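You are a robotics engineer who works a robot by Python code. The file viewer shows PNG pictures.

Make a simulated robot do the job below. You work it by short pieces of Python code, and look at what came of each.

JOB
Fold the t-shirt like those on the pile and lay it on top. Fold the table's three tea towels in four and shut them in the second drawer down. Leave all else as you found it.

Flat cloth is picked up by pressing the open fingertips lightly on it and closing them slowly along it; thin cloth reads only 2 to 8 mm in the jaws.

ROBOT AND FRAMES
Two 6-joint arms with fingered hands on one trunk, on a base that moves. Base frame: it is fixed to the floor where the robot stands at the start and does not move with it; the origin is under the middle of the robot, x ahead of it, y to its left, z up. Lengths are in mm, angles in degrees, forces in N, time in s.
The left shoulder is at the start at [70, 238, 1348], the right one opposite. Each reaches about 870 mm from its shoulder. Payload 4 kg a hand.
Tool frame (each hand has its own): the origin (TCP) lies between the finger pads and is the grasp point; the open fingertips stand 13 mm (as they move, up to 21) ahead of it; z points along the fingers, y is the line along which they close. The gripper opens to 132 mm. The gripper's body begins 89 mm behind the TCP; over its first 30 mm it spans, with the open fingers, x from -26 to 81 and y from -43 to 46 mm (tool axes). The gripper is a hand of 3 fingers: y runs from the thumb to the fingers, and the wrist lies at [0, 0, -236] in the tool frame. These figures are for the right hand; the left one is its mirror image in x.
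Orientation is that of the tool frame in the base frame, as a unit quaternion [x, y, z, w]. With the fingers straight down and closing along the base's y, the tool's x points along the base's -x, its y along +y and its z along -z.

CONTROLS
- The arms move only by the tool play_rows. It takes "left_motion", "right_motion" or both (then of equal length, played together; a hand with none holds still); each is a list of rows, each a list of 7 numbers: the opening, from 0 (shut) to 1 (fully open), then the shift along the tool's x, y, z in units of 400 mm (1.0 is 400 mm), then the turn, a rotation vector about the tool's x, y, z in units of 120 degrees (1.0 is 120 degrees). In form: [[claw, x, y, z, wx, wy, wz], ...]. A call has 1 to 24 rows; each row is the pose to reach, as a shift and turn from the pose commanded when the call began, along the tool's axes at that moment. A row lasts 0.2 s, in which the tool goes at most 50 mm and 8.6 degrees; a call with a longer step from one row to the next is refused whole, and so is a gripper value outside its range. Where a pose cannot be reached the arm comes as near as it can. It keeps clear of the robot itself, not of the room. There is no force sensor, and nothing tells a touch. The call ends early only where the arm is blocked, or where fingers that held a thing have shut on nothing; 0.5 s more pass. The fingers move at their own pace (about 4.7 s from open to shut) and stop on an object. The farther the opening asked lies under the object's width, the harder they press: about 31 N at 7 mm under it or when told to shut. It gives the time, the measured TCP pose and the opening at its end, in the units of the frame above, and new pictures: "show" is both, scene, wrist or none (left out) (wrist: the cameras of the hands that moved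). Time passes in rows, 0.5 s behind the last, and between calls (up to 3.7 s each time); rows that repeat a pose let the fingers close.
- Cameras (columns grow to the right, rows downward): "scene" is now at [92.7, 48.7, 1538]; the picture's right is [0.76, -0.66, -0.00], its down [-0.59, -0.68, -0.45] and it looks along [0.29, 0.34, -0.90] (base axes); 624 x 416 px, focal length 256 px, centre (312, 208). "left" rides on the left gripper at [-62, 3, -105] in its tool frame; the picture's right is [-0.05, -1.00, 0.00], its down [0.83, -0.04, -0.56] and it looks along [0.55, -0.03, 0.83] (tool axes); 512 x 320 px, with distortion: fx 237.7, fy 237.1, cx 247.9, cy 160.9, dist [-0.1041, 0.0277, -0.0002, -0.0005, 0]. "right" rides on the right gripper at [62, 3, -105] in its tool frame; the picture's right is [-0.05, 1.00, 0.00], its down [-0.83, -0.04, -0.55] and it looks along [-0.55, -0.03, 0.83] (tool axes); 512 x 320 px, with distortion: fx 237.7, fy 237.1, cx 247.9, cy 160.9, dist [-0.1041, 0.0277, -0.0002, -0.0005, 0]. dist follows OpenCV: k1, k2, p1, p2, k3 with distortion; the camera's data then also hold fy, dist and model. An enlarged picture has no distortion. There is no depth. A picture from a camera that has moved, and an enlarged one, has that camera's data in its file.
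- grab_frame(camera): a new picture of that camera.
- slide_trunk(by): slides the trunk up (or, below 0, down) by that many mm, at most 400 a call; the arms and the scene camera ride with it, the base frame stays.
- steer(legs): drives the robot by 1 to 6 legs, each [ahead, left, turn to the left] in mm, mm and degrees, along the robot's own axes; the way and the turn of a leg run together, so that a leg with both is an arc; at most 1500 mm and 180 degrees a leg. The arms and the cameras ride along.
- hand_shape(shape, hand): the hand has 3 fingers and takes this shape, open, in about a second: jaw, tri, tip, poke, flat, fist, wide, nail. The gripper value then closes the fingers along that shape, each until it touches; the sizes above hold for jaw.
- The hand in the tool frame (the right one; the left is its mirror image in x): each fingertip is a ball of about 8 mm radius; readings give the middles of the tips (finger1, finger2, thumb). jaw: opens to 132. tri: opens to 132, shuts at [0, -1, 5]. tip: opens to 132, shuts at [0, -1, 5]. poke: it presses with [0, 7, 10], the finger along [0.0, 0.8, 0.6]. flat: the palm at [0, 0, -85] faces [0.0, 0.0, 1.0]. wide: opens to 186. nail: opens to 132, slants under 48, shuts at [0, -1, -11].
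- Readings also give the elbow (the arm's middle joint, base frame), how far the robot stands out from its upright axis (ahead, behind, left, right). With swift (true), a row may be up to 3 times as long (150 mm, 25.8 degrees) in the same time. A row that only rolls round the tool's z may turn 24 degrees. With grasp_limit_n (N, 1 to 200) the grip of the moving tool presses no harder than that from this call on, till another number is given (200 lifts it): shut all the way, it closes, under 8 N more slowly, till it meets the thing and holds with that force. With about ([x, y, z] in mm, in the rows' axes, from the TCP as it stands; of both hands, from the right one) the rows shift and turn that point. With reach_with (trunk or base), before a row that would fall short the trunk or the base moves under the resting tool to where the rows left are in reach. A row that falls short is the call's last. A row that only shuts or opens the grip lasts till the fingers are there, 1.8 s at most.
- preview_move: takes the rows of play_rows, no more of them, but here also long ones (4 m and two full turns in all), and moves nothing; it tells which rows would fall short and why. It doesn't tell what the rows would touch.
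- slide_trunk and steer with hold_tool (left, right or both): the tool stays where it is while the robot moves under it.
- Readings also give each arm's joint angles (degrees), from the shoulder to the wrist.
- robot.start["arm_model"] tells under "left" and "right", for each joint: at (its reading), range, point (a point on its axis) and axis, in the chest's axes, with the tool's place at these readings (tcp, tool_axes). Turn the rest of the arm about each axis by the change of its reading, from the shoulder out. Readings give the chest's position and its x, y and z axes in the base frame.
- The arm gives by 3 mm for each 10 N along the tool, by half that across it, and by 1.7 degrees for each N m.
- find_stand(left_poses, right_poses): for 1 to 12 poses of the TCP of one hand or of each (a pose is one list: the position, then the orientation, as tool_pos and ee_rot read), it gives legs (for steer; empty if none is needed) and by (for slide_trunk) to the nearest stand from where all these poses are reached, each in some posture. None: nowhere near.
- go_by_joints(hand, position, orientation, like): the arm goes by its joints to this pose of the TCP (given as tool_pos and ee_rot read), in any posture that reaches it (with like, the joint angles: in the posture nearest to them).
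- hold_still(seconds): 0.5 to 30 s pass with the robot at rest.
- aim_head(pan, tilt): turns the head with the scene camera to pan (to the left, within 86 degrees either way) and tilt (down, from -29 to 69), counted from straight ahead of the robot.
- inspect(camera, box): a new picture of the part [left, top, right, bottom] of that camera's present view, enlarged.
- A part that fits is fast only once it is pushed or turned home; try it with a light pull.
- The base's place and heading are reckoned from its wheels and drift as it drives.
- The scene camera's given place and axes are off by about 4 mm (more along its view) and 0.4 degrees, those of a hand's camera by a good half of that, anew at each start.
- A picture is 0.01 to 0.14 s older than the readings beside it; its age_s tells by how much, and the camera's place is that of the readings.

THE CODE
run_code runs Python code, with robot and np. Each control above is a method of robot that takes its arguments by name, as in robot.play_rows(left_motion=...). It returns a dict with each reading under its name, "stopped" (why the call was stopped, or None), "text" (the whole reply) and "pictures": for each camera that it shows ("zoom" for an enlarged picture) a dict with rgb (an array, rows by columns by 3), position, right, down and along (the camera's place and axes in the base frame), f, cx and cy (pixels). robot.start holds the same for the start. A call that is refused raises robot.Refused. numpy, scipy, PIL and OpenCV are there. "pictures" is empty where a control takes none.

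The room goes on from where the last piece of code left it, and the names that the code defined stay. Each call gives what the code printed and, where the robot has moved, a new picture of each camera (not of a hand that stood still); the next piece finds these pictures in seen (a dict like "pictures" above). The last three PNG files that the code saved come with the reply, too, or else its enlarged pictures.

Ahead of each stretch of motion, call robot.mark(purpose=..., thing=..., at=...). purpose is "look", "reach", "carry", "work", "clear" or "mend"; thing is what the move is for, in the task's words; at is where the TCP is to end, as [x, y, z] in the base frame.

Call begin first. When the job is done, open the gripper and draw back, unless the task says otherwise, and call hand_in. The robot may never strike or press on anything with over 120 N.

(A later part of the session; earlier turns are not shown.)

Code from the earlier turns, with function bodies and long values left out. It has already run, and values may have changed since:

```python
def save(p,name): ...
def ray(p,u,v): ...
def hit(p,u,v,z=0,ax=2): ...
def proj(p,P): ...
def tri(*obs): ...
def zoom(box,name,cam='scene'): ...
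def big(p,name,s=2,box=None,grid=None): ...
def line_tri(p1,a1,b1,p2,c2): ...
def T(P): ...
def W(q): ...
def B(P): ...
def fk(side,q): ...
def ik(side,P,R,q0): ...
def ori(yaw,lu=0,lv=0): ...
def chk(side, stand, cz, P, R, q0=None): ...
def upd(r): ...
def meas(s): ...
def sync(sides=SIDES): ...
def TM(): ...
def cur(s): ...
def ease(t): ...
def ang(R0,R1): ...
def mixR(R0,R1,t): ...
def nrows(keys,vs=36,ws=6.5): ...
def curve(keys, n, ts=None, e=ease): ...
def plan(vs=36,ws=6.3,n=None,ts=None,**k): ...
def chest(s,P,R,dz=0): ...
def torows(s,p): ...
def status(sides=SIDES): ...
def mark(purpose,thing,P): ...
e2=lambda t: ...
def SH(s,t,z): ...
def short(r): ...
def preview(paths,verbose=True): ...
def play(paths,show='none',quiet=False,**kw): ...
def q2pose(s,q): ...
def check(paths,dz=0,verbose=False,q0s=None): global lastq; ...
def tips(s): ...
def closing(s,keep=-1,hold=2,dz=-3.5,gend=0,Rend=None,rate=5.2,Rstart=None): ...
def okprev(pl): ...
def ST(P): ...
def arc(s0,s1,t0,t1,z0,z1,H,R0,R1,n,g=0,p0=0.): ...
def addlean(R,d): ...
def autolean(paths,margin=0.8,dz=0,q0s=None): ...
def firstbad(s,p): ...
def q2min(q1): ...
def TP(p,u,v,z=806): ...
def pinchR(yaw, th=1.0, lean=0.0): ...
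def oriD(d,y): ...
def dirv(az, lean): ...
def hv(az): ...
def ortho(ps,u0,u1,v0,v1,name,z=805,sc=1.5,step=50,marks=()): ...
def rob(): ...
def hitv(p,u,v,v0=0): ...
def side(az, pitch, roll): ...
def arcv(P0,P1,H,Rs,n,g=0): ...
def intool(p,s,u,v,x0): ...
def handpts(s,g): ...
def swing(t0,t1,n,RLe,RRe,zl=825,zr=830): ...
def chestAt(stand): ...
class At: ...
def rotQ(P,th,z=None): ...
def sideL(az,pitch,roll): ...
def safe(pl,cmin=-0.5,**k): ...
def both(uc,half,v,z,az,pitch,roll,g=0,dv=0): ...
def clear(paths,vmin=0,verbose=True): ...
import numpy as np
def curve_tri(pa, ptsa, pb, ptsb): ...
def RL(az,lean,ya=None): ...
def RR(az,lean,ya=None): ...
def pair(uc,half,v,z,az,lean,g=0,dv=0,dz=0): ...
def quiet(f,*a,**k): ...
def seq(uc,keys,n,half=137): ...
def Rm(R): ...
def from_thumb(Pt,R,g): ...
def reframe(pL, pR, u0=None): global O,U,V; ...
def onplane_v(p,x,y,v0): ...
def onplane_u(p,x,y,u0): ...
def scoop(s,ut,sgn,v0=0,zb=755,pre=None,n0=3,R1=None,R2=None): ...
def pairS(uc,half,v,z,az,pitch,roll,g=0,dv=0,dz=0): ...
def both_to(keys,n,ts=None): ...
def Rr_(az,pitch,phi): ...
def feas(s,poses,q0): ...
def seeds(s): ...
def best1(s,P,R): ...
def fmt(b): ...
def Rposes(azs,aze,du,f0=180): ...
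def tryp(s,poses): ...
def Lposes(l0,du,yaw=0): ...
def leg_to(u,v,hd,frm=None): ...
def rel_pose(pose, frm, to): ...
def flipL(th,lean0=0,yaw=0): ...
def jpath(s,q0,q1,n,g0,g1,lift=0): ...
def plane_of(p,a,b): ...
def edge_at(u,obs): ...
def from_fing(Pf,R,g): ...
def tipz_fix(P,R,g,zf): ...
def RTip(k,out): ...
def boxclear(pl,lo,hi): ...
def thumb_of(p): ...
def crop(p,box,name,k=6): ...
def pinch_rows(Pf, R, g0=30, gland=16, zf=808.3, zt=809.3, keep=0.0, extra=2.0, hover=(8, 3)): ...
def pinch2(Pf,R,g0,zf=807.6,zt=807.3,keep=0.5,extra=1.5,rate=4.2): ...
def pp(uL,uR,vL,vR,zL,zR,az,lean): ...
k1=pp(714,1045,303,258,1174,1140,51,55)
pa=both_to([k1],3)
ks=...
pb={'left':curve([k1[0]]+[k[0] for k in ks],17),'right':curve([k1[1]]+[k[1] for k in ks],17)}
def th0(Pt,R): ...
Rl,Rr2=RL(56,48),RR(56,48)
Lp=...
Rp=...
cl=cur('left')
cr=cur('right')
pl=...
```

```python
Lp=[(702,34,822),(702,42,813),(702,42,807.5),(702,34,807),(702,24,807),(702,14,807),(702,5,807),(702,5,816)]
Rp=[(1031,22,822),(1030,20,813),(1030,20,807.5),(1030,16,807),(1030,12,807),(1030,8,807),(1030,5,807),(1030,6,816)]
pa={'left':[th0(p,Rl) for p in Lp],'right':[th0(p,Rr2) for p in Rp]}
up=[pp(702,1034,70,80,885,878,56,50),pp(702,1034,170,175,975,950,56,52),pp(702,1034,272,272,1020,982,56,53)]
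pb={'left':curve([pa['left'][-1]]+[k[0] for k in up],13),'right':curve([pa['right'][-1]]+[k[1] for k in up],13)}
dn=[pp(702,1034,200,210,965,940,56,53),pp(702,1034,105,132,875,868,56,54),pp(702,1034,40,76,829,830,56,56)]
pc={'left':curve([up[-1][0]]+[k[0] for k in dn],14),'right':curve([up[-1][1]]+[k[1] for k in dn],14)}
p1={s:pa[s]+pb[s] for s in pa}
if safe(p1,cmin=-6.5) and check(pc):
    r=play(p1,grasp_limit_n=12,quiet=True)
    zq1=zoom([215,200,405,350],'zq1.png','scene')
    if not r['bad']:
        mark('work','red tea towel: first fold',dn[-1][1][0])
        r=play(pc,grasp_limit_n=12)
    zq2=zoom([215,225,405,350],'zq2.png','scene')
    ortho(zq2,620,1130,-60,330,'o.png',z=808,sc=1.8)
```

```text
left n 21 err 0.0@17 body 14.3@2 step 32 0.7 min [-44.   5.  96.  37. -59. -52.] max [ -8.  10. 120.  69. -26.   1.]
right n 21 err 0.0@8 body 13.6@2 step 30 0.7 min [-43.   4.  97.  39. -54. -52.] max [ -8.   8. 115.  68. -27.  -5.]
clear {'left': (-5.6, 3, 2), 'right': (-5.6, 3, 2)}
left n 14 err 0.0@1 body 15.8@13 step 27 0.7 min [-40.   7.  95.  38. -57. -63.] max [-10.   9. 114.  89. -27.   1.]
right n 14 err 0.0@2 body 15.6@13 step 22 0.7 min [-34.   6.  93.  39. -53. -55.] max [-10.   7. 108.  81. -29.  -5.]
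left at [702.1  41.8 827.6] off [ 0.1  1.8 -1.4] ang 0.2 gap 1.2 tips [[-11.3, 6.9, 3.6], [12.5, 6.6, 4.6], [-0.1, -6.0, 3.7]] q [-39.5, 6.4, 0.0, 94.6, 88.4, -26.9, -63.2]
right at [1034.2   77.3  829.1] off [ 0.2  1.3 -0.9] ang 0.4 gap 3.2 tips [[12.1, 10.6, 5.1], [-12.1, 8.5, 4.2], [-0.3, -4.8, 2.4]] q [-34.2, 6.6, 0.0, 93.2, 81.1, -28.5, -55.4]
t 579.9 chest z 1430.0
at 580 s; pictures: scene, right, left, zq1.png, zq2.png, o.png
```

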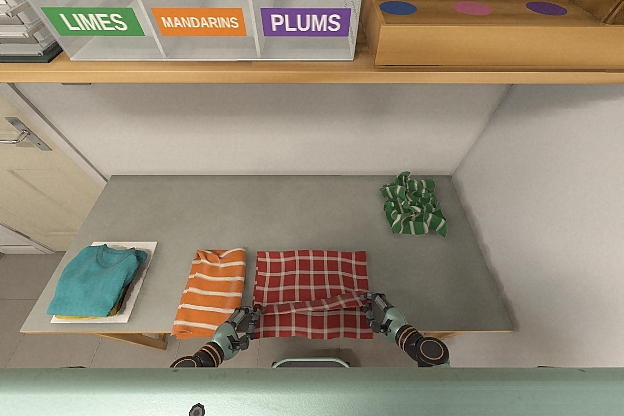

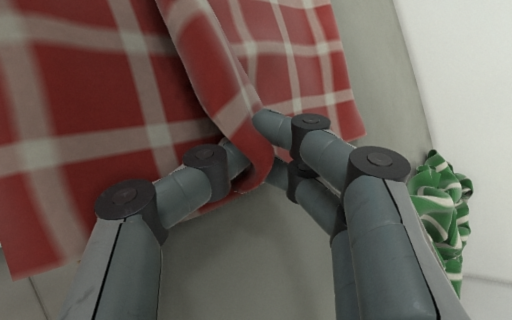

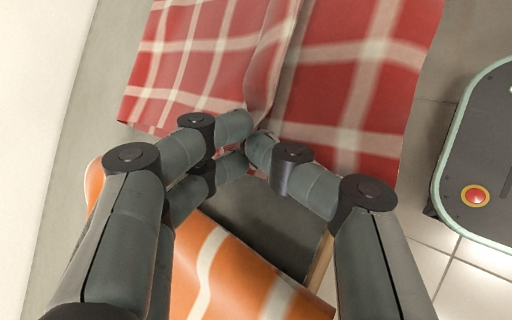

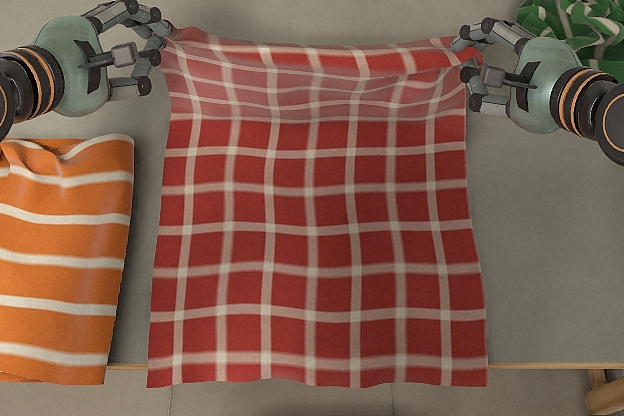

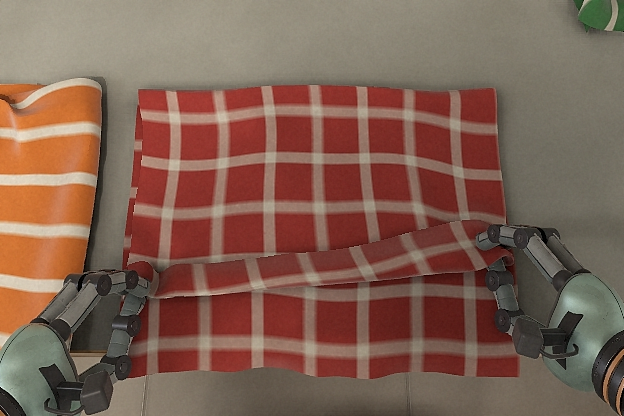

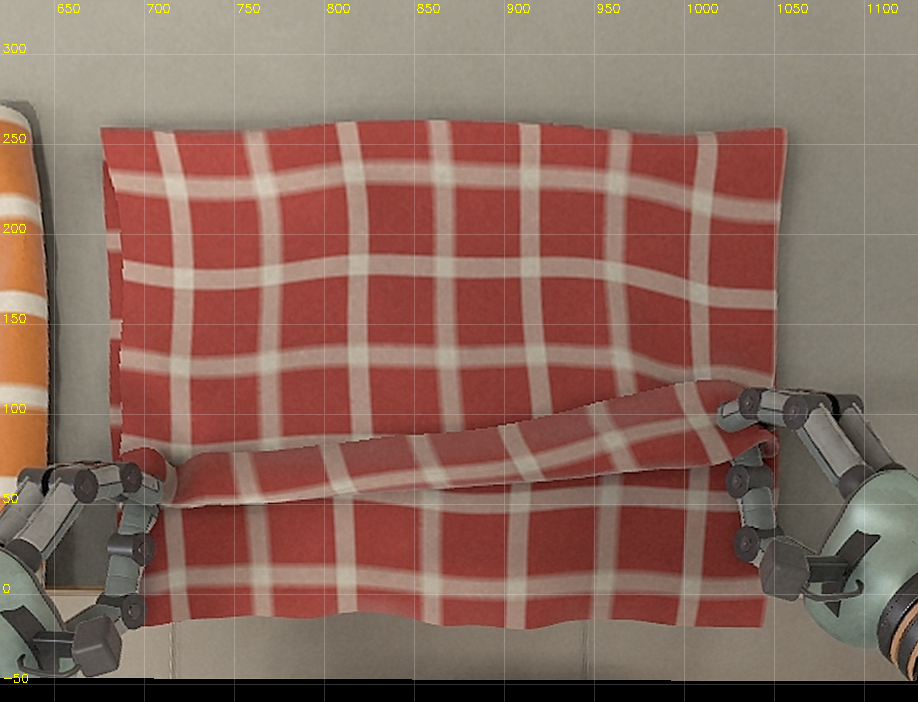

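```python
Rl,Rr2=RL(58,54),RR(58,54)
Lp=[((701,30,818),0),((700,21,817),0),((700,20,816),5),((700,19,815.5),11),((700,18,815.5),16),((699,15,815.5),22),((698,10,815.5),27),((697,2,815.5),33),((695,-9,816),38),((692,-22,817),42),((688,-36,821),44),((684,-48,830),44)]
Rp=[((1034,71,818),0),((1034,69,817),0),((1034,68,816),5),((1034,67,815.5),11),((1034,66,815.5),16),((1035,62,815.5),22),((1036,56,815.5),27),((1038,47,815.5),33),((1041,35,816),38),((1046,20,817),42),((1054,3,821),44),((1064,-14,830),44)]
pl={'left':[from_thumb(p,Rl,g) for p,g in Lp],'right':[from_thumb(p,Rr2,g) for p,g in Rp]}
if safe(pl):
    r=play({s:pl[s][:2] for s in pl},quiet=True)
    mark('clear','red tea towel',pl['right'][-1][0])
    r=play({s:pl[s][2:] for s in pl})
    zq2=zoom([215,225,405,350],'zq2.png','scene')
    ortho(zq2,620,1130,-60,330,'o.png',z=808,sc=1.8)
```

```text
left n 12 err 0.0@9 body 15.3@0 step 16 0.0 min [-53.   6.  96.  84. -25. -73.] max [-41.  12. 103. 100. -23. -62.]
right n 12 err 0.0@9 body 14.9@1 step 22 0.0 min [-48.   6.  94.  75. -27. -62.] max [-35.  14. 102.  92. -23. -51.]
clear {'left': (5.8, 3, 2), 'right': (5.8, 3, 2)}
left at [675.5 -26.9 852. ] off [ 0.4  1.8 -0.9] ang 0.2 gap 42.8 tips [[-12.5, 30.3, 4.7], [12.2, 30.5, 5.7], [-0.7, -30.3, 4.0]] q [-52.3, 11.5, 0.0, 103.1, 98.3, -22.7, -71.5]
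right at [1073.1    7.9  851.7] off [ 0.2  2.6 -1.2] ang 0.4 gap 42.8 tips [[13.1, 30.2, 5.1], [-11.7, 29.3, 5.6], [0.3, -31.4, 3.6]] q [-47.2, 14.4, 0.0, 102.0, 92.2, -23.5, -62.2]
t 584.0 chest z 1430.0
at 584 s; pictures: scene, right, left, zq2.png, o.png
```

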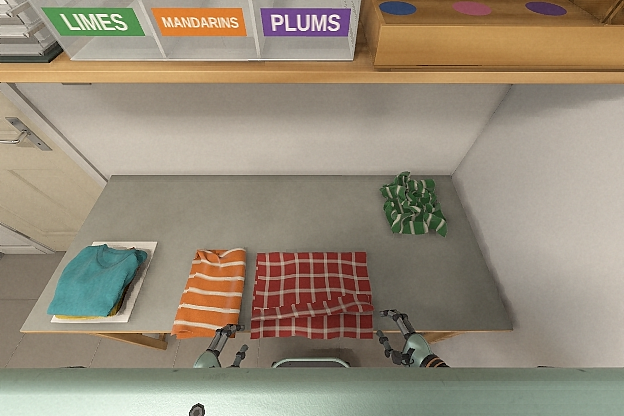

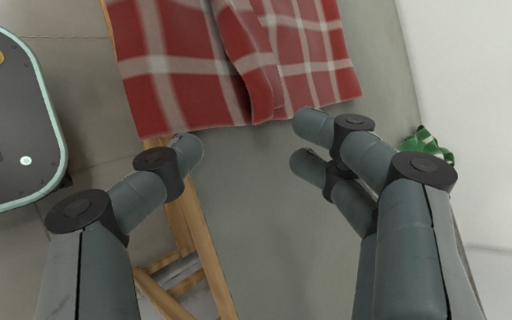

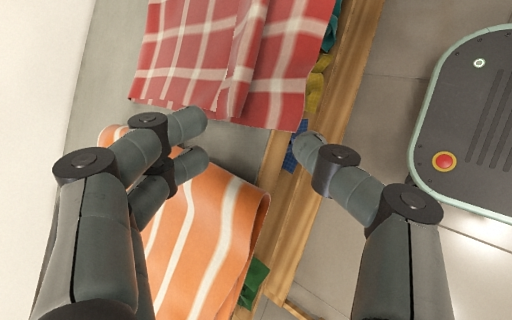

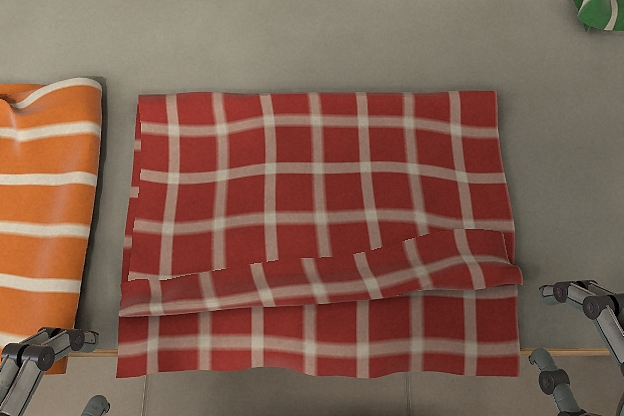

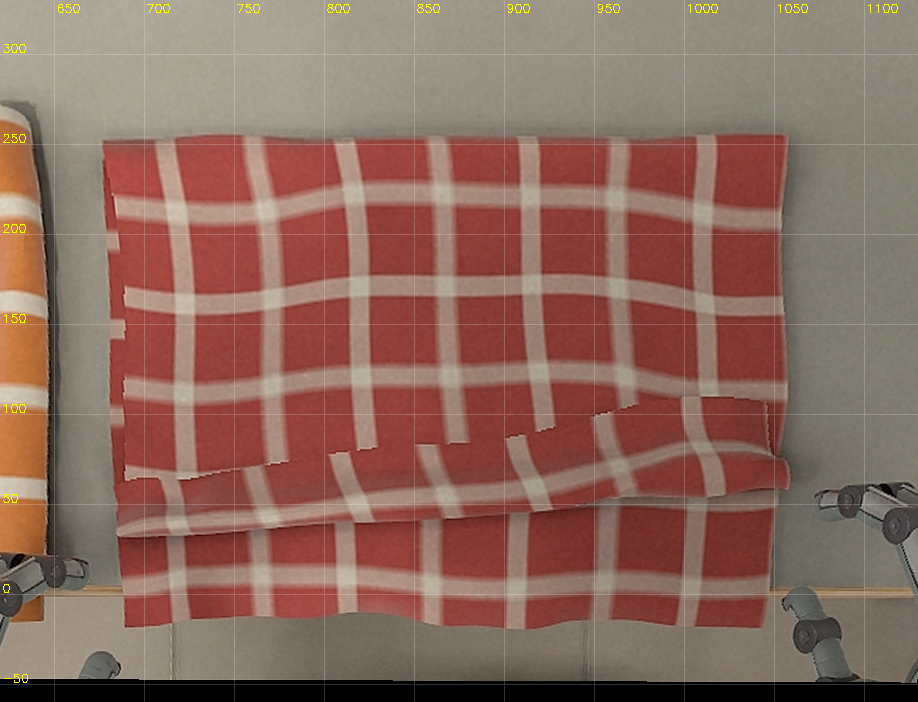

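```python
z4=zoom([200,50,328,140],'z4.png','right'); z5=zoom([180,60,308,140],'z5.png','left'); z3=zoom([335,280,389,316],'z3.png','scene')
```

```text
at 584 s; pictures: z4.png, z5.png, z3.png
```

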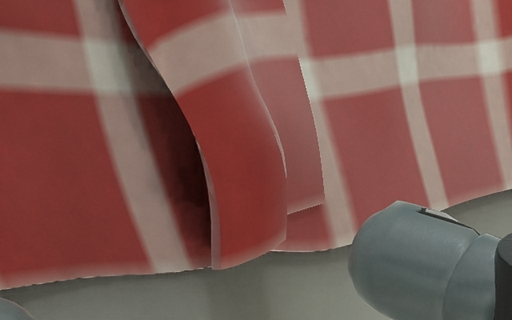

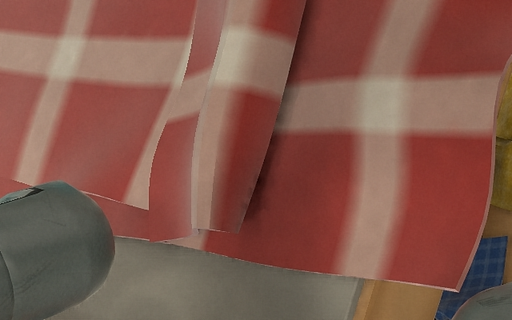

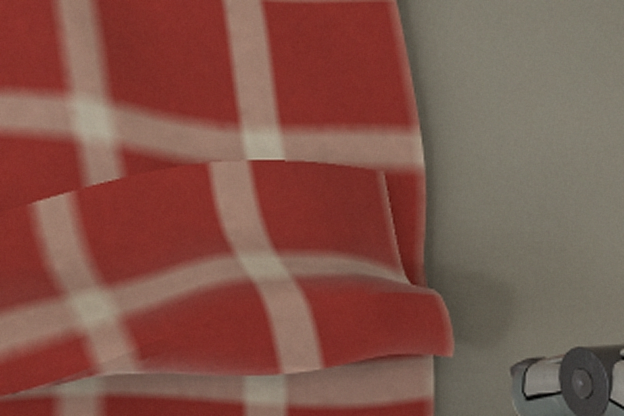

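```python
import inspect as _insp
status()
```

```text
left at [675.5 -26.9 852. ] off [ 0.4  1.8 -0.9] ang 0.2 gap 42.8 tips [[-12.5, 30.3, 4.7], [12.2, 30.5, 5.7], [-0.7, -30.3, 4.0]] q [-52.3, 11.5, 0.0, 103.1, 98.3, -22.7, -71.5]
right at [1073.1    7.9  851.7] off [ 0.2  2.6 -1.2] ang 0.4 gap 42.8 tips [[13.1, 30.2, 5.1], [-11.7, 29.3, 5.6], [0.3, -31.4, 3.6]] q [-47.2, 14.4, 0.0, 102.0, 92.2, -23.5, -62.2]
t 584.0 chest z 1430.0
at 584 s; pictures: none, as the robot has not moved
```

```python
print(rob())
```

```text
(np.float64(866.1121962665146), np.float64(-252.24231966451325), np.float64(-0.3493174412818405))
at 584 s; pictures: none, as the robot has not moved
```

```python
ps=robot.grab_frame(camera='scene')['pictures']['scene']
pl_=robot.grab_frame(camera='left')['pictures']['left']
pr_=robot.grab_frame(camera='right')['pictures']['right']
from PIL import Image
Image.fromarray(ps['rgb']).resize((1248,832),Image.LANCZOS).save('s.png')
Image.fromarray(pl_['rgb']).resize((1024,640),Image.LANCZOS).save('l.png')
Image.fromarray(pr_['rgb']).resize((1024,640),Image.LANCZOS).save('r.png')
```

```text
at 584 s; pictures: s.png, l.png, r.png
```

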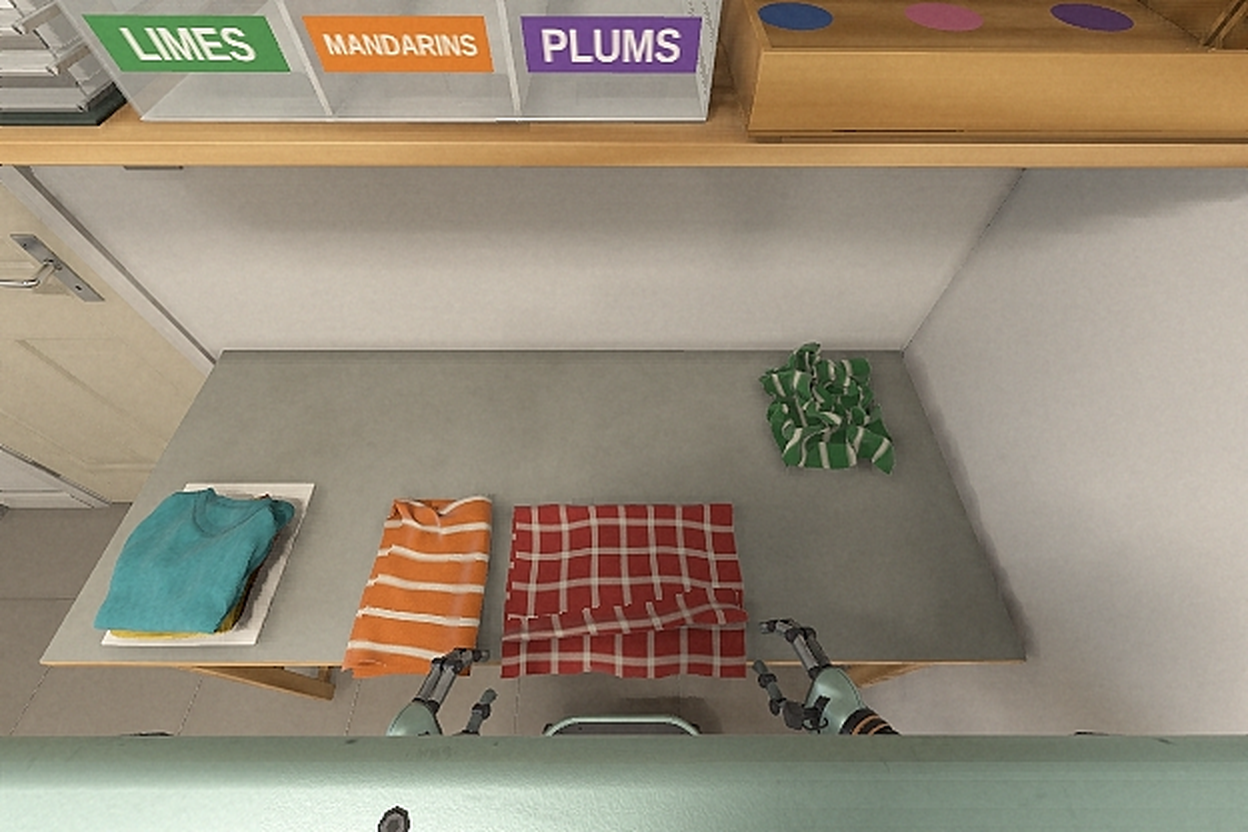

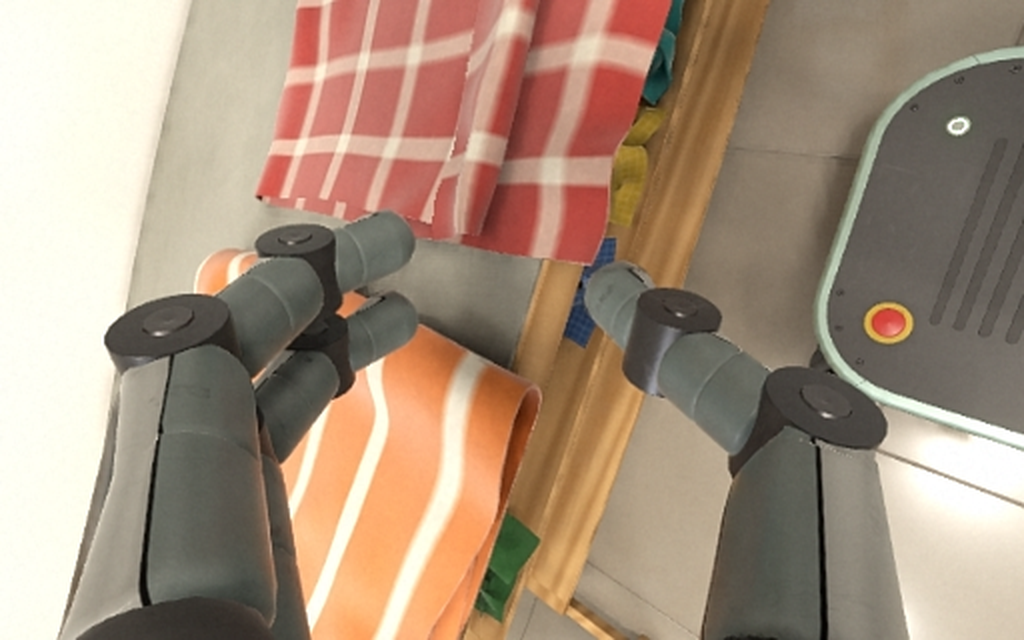

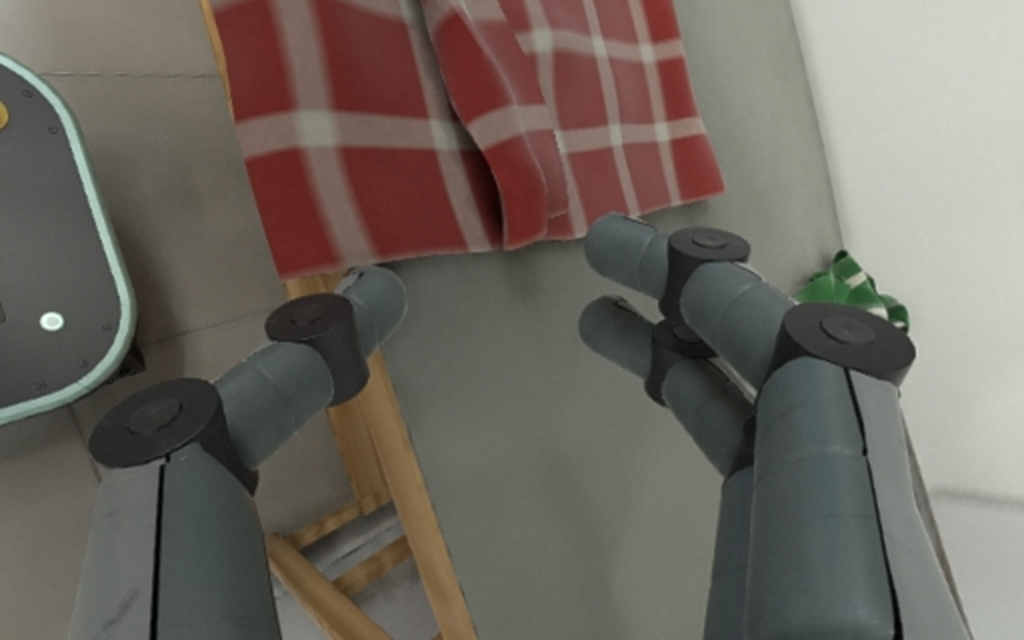

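```python
z=zoom((240,280,385,350),'z1.png')
ortho(z,660,1080,-40,160,'o1.png',z=809,sc=3,step=20)
for s in ['left','right']:
    P,R,g=cur(s)
    print(s,[np.round(P+R@np.array(t),1) for t in ([12,30,5],[-12,30,5],[0,-31,4])])
```

```text
left [array([659.8,  -2.1, 864.2]), array([680.8,  -5.6, 875.4]), array([684., -48., 830.])]
right [array([1067.2,   28.4,  875.4]), array([1088.2,   31.9,  864.2]), array([1064.,  -14.,  830.])]
at 584 s; pictures: z1.png, o1.png
```

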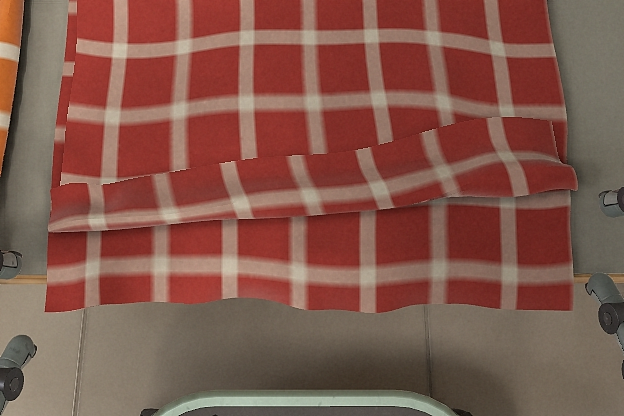

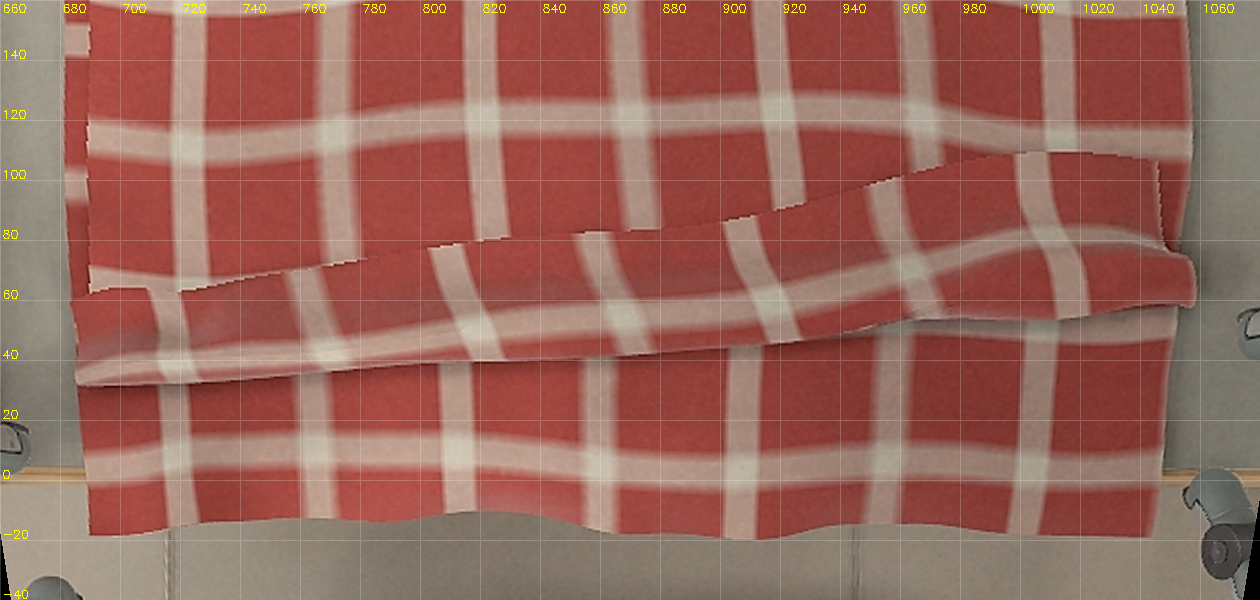

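```python
R_l,R_r=RL(58,38),RR(58,38)
def tp(uL,vL,uR,vR,z,g=44): return (from_thumb((uL,vL,z),R_l,g),from_thumb((uR,vR,z),R_r,g))
pl=both_to([tp(725,45,1025,85,845),tp(738,61,1006,103,826),tp(738,61,1006,103,815)],8)
print(safe(pl,cmin=-1))
pl2=[tp(738,61,1006,103,814.3)]
print(np.round(R_l,2))
```

```text
left n 8 err 0.0@7 body 2.9@6 step 22 3.7 min [-51.  -6. 105.  23. -46. -59.] max [-32.  11. 113.  85. -23. -20.]
right n 8 err 0.0@6 body 4.7@6 step 24 3.8 min [-46.  -4. 101.  23. -50. -49.] max [-25.  13. 110.  78. -24. -17.]
clear {'left': (5.3, 7, 2), 'right': (5.3, 7, 2)}
True
[[-0.9 -0.   0.3]
 [ 0.2  0.8  0.5]
 [-0.3  0.6 -0.8]]
at 584 s; pictures: scene
```

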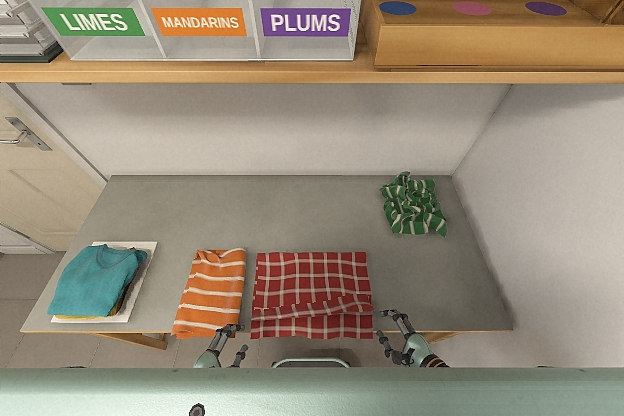

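```python
mark('mend','red tea towel, folded-back hem',pl['right'][-1][0])
r=play(pl,show='wrist')
for s in ['left','right']: print(tips(s))
```

```text
left at [735.4  87.6 833.9] off [-0.6  2.8 -1.2] ang 0.2 gap 43.2 tips [[-12.5, 30.3, 4.7], [12.2, 30.5, 5.7], [-0.7, -30.3, 4.0]] q [-32.2, -5.8, 0.0, 104.6, 24.6, -43.2, -22.3]
right at [1008.4  129.5  833.5] off [ 0.4  2.7 -1.6] ang 0.3 gap 43.2 tips [[13.1, 30.2, 5.1], [-11.7, 29.3, 5.6], [0.3, -31.4, 3.6]] q [-24.7, -4.0, 0.0, 100.5, 23.9, -46.3, -19.6]
t 586.7 chest z 1430.0
[[748.  113.5 850.3]
 [725.  118.1 842.6]
 [738.1  64.3 814.4]]
[[ 995.   155.5  849.6]
 [1018.3  158.9  841.6]
 [1006.3  105.   813.7]]
at 587 s; pictures: scene, right, left
```

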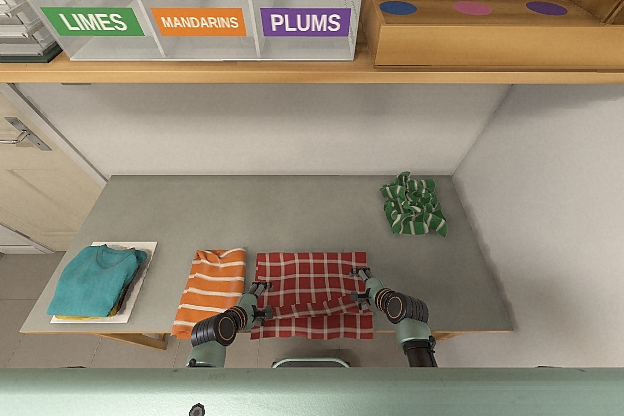

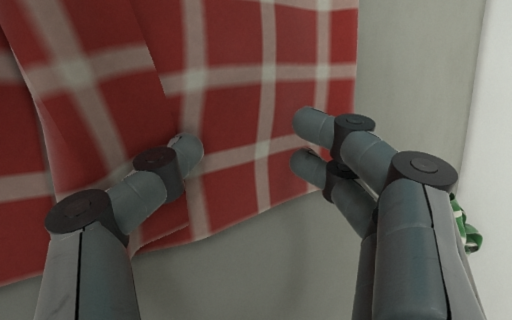

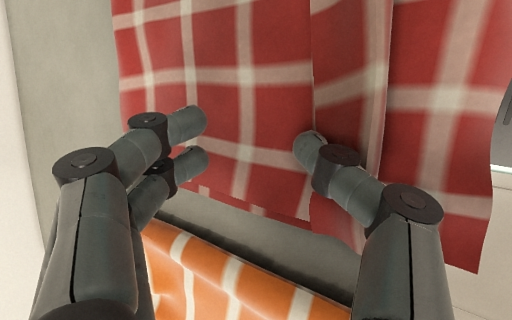

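```python
pl=both_to([tp(738,48,1006,85,813.8),tp(738,30,1006,55,813.8)],6)
print(safe(pl,cmin=-1))
mark('mend','red tea towel, folded-back hem',pl['right'][-1][0])
r=play(pl,show='wrist')
```

```text
left n 6 err 0.0@3 body 2.9@5 step 6 0.0 min [-38.  -6. 105.  25. -43. -25.] max [-33.  -6. 107.  26. -41. -23.]
right n 6 err 0.0@3 body 4.6@5 step 10 0.0 min [-33.  -5. 101.  24. -46. -23.] max [-26.  -4. 105.  26. -43. -20.]
clear {'left': (4.1, 5, 2), 'right': (4.1, 5, 2)}
True
left at [736.2  56.9 832.6] off [ 0.2  3.1 -1.3] ang 0.2 gap 42.8 tips [[-12.5, 30.3, 4.7], [12.2, 30.5, 5.7], [-0.7, -30.3, 4.0]] q [-37.1, -6.3, 0.0, 106.5, 26.4, -40.7, -25.0]
right at [1008.    80.9  832.5] off [-0.   2.  -1.4] ang 0.2 gap 42.8 tips [[13.1, 30.2, 5.1], [-11.7, 29.3, 5.6], [0.3, -31.4, 3.6]] q [-32.7, -4.4, 0.0, 104.8, 25.9, -43.2, -22.6]
t 588.5 chest z 1430.0
at 588 s; pictures: scene, right, left
```

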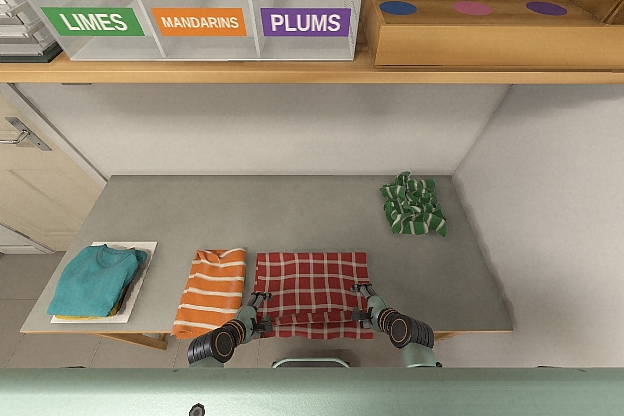

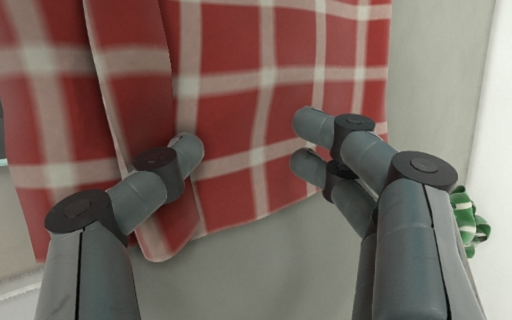

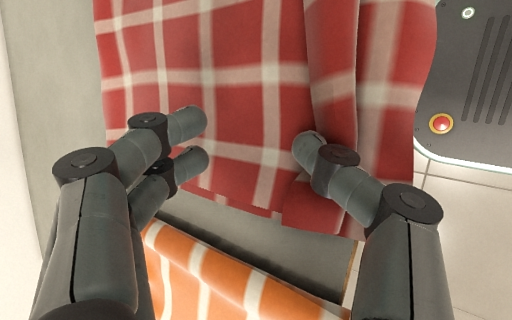

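```python
pl=both_to([tp(738,14,1006,27,814.5),tp(738,-2,1006,2,818)],6)
print(safe(pl,cmin=-1))
r=play(pl,show='wrist')
z=zoom((240,280,385,350),'z1.png')
```

```text
left n 6 err 0.0@3 body 2.4@5 step 7 0.0 min [-43.  -7. 107.  27. -40. -28.] max [-38.  -6. 110.  28. -39. -25.]
right n 6 err 0.0@3 body 4.2@5 step 11 0.0 min [-42.  -5. 106.  26. -43. -27.] max [-34.  -5. 109.  29. -39. -23.]
clear {'left': (4.1, 0, 2), 'right': (4.1, 0, 2)}
True
left at [735.8  24.8 837. ] off [-0.2  3.  -1.1] ang 0.2 gap 43.2 tips [[-12.5, 30.3, 4.7], [12.2, 30.5, 5.7], [-0.7, -30.3, 4.0]] q [-42.6, -6.6, 0.0, 109.3, 28.4, -38.7, -27.9]
right at [1008.1   27.1  837.1] off [ 0.   1.3 -1. ] ang 0.3 gap 43.6 tips [[13.1, 30.2, 5.1], [-11.7, 29.3, 5.6], [0.3, -31.4, 3.6]] q [-41.7, -4.7, 0.0, 109.4, 28.8, -39.7, -26.7]
t 590.3 chest z 1430.0
at 590 s; pictures: scene, right, left, z1.png
```

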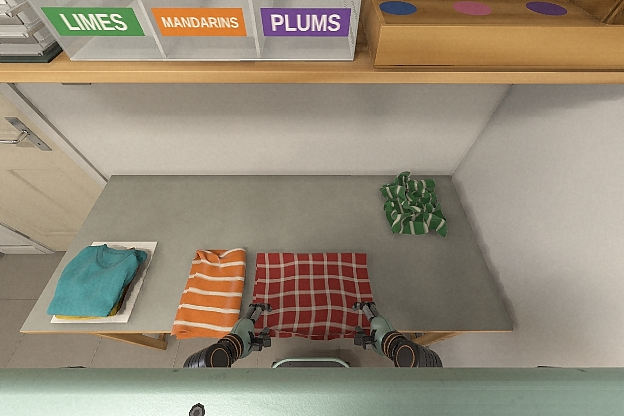

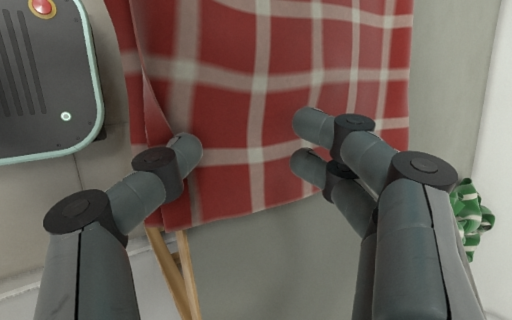

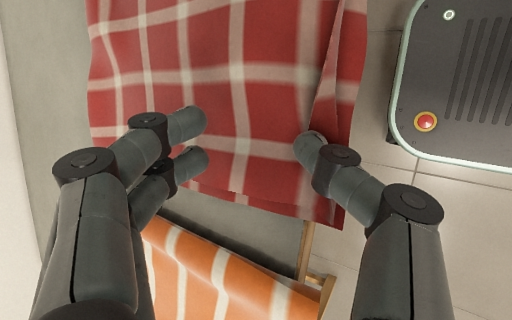

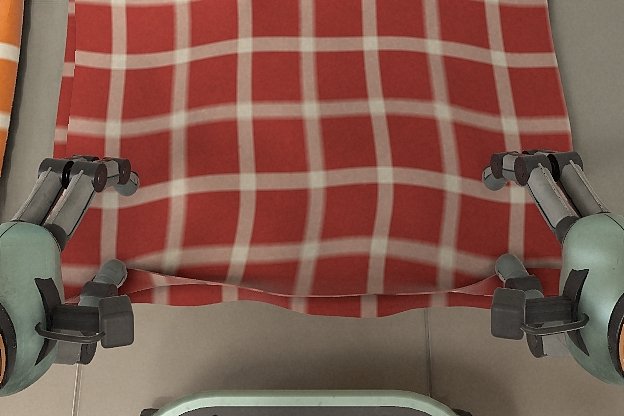

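```python
pl=both_to([tp(738,-18,1006,-16,820),tp(736,-36,1008,-34,830),tp(730,-52,1014,-50,855)],6)
print(safe(pl,cmin=-1))
mark('clear','red tea towel',pl['right'][-1][0])
r=play(pl,show='wrist')
z=zoom((235,240,390,345),'z1.png')
ortho(z,650,1090,-50,280,'o1.png',z=806,sc=2.4,step=20)
```

```text
left n 6 err 0.0@4 body 2.2@1 step 14 0.0 min [-54.  -7. 110.  29. -38. -31.] max [-44.  -6. 120.  31. -37. -29.]
right n 6 err 0.0@4 body 4.0@1 step 14 0.0 min [-54.  -5. 110.  30. -39. -30.] max [-43.  -4. 120.  32. -37. -28.]
clear {'left': (11.5, 0, 2), 'right': (9.9, 0, 2)}
True
left at [728.2 -25.6 874.2] off [ 0.2  2.5 -0.9] ang 0.2 gap 43.2 tips [[-12.5, 30.3, 4.7], [12.2, 30.5, 5.7], [-0.7, -30.3, 4.0]] q [-53.9, -6.3, 0.0, 119.5, 31.0, -38.3, -30.1]
right at [1016.1  -24.2  874. ] off [ 0.1  1.9 -1.1] ang 0.1 gap 43.6 tips [[13.1, 30.2, 5.1], [-11.7, 29.3, 5.6], [0.3, -31.4, 3.6]] q [-53.1, -3.6, 0.0, 119.6, 31.2, -38.8, -28.0]
t 592.5 chest z 1430.0
at 592 s; pictures: scene, right, left, z1.png, o1.png
```

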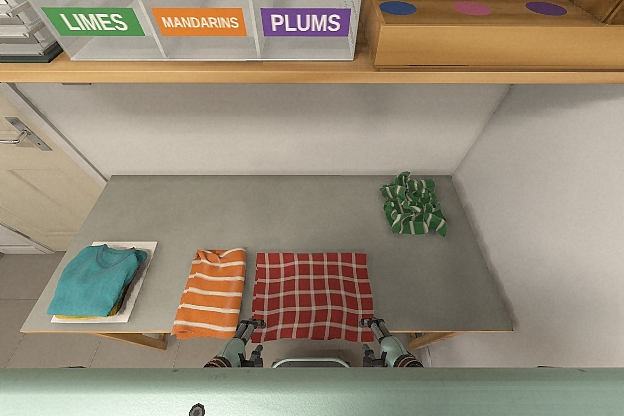

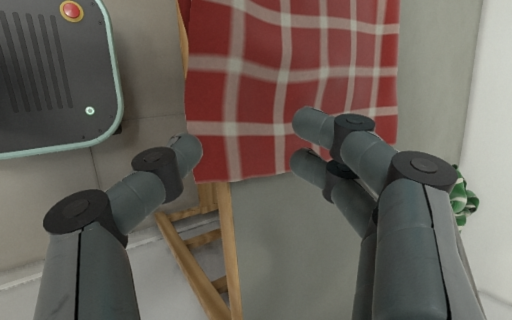

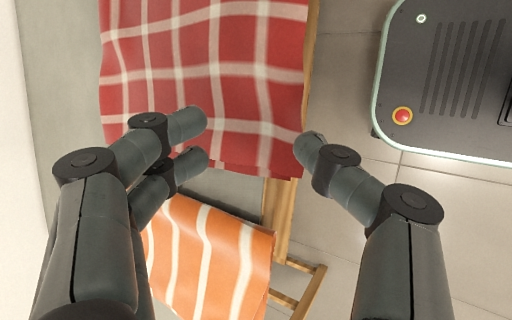

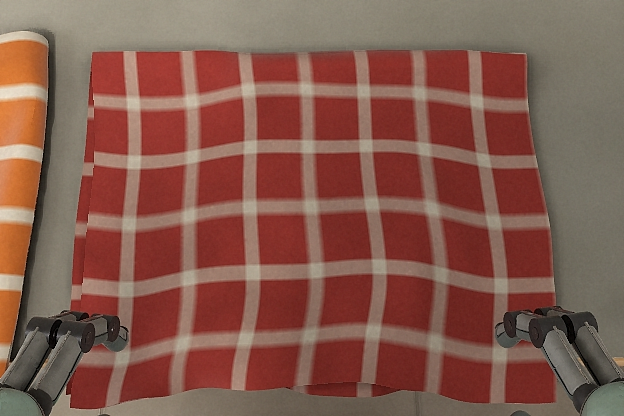

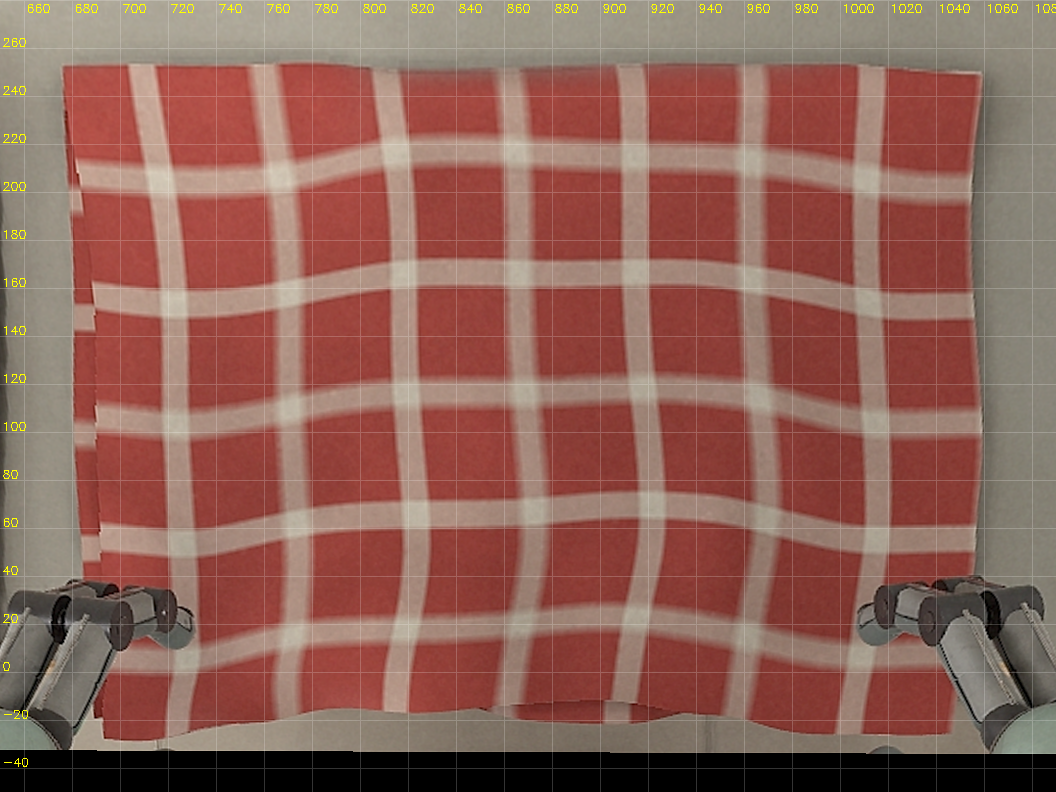

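```python
zr=zoom((150,110,270,200),'z2.png','right')
zs=zoom((340,300,400,350),'z3.png')
zf=zoom((345,240,390,275),'z4.png')
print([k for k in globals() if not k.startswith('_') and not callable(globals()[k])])
```

```text
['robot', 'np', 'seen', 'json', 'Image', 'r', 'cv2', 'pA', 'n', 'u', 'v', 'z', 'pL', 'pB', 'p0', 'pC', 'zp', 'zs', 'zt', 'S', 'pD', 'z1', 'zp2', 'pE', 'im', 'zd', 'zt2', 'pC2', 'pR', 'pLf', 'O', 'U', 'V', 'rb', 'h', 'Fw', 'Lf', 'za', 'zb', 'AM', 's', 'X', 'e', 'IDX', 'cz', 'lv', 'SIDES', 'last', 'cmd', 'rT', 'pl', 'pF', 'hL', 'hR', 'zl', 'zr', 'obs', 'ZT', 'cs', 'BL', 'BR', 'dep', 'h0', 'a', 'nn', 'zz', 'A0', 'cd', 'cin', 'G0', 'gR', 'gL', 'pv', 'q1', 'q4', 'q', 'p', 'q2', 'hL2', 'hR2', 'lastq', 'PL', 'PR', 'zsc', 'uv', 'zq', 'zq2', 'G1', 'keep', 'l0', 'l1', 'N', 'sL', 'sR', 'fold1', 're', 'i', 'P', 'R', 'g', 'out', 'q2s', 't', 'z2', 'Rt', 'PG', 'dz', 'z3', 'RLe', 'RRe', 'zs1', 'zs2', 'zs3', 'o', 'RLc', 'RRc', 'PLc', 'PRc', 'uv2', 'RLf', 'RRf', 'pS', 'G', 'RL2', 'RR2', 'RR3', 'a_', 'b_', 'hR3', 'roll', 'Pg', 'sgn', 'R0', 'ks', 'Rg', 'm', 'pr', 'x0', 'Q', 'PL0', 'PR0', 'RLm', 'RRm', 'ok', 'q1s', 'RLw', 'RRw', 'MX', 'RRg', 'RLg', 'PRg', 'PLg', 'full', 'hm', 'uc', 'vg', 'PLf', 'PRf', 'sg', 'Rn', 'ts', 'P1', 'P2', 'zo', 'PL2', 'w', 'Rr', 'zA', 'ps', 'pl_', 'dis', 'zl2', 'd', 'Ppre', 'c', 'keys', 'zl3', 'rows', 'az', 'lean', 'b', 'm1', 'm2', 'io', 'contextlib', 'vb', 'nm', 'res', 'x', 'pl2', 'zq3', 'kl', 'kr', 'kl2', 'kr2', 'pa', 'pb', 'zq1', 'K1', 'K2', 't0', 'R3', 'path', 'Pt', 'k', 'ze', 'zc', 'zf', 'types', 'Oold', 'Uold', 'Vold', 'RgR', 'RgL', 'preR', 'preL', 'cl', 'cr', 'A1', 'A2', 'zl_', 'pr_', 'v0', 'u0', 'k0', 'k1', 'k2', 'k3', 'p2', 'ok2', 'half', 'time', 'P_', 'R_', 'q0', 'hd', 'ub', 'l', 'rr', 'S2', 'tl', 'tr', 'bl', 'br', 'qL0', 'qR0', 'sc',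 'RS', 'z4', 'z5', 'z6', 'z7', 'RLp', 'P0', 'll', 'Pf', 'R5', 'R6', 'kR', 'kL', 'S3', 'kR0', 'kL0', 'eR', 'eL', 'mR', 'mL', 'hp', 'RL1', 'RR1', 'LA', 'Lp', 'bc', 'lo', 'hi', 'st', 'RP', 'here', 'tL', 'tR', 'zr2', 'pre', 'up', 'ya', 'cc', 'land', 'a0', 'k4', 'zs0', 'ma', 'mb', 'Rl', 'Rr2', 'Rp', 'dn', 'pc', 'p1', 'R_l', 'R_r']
at 592 s; pictures: z2.png, z3.png, z4.png
```

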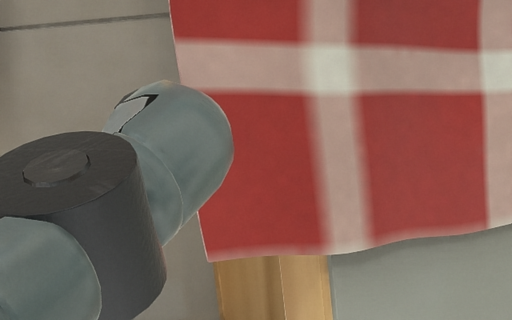

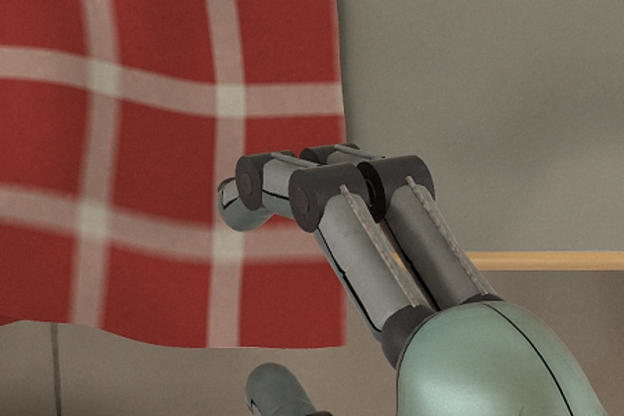

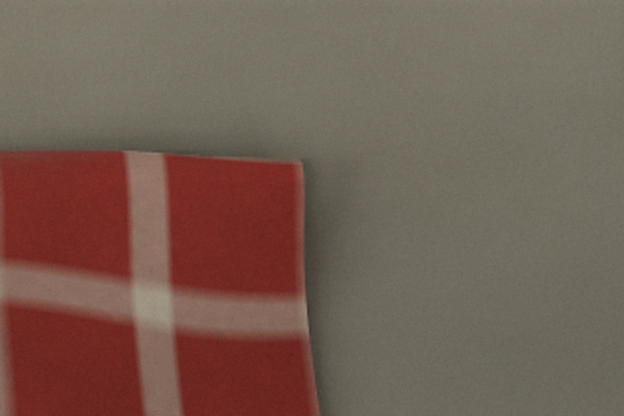

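```python
print(tri((zr,208,262),(zs,345,346)))
print('table edge', TP(zr,331,270,802),TP(zr,333,318,802),TP(zs,560,252,802))
print('far corner',TP(zf,302,161,812),TP(zf,308,330,806))
print('side edge',TP(zr,510,228,805), TP(zr,330,256,805))
for nm in ['qL0','qR0','S2','S3','RS','RLp','RP','R5','R6','RL1','RR1','st','LA','Lp']:
    print(nm,globals()[nm] if not isinstance(globals()[nm],list) or len(globals()[nm])<9 else len(globals()[nm]))
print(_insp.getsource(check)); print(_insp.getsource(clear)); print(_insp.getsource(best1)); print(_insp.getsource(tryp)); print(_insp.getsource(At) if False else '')
```

```text
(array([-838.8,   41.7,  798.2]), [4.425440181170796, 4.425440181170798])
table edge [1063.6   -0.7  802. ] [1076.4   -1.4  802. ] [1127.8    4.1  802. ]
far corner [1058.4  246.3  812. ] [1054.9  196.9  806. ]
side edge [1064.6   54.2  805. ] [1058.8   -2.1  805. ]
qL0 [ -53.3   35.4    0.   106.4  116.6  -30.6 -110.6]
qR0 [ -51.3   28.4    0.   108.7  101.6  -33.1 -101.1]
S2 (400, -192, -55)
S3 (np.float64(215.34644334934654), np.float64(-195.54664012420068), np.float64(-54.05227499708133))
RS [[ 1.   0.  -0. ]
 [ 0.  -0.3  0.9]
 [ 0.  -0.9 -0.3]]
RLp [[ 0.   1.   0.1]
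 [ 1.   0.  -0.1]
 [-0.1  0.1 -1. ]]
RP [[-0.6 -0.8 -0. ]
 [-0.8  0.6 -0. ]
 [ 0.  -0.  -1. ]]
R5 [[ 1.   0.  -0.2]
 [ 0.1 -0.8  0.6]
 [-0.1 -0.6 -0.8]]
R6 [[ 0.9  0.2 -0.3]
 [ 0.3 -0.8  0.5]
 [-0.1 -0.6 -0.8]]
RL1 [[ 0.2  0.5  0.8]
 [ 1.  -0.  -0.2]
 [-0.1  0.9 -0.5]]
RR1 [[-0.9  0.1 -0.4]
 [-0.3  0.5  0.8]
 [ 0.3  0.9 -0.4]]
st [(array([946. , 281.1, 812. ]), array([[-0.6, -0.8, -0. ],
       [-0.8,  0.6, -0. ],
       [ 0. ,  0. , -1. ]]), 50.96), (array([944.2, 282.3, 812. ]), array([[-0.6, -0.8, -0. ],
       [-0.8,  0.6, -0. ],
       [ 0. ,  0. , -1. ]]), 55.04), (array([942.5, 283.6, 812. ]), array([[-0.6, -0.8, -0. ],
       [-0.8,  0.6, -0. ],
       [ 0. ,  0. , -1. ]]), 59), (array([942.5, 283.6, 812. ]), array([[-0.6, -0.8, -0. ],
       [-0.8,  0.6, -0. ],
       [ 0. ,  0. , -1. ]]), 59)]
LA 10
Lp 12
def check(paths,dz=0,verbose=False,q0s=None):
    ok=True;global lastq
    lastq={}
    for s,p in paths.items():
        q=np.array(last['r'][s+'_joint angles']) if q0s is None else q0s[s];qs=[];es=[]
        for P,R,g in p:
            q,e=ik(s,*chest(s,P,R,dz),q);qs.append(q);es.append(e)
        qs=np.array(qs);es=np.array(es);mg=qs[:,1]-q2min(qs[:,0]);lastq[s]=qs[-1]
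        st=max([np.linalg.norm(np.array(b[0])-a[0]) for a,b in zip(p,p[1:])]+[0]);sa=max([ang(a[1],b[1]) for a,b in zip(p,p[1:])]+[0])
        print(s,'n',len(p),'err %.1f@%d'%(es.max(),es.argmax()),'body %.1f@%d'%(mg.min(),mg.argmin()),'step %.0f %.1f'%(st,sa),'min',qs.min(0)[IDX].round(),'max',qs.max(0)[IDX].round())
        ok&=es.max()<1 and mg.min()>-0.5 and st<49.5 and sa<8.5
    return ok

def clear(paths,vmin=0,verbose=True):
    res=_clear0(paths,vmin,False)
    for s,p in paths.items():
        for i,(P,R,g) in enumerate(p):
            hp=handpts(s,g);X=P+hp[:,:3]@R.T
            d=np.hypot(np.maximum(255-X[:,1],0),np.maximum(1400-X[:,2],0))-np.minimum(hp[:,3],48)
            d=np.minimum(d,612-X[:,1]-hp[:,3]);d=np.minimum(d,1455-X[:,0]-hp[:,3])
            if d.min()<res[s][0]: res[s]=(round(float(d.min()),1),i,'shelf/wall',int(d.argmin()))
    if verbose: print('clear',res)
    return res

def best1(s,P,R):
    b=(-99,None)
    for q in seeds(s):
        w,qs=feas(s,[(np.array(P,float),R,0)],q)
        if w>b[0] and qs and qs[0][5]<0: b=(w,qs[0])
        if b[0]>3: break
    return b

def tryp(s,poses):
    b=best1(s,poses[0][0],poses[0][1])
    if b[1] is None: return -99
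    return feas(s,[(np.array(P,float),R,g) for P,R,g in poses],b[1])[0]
at 592 s; pictures: none, as the robot has not moved
```

```python
zo=zoom((165,235,265,345),'z1.png')
print('corner hand cam',TP(zr,208,262,799),' scene',TP(zs,345,346,799), 'edge scene',TP(zs,345,140,805))
print(T(tri((zr,208,262),(zs,345,346))[0]))
```

```text
corner hand cam [1054.8  -30.5  799. ]  scene [1047.7  -25.1  799. ] edge scene [1055.9   41.2  805. ]
[1051.4  -27.6  798.2]
at 592 s; pictures: z1.png
```

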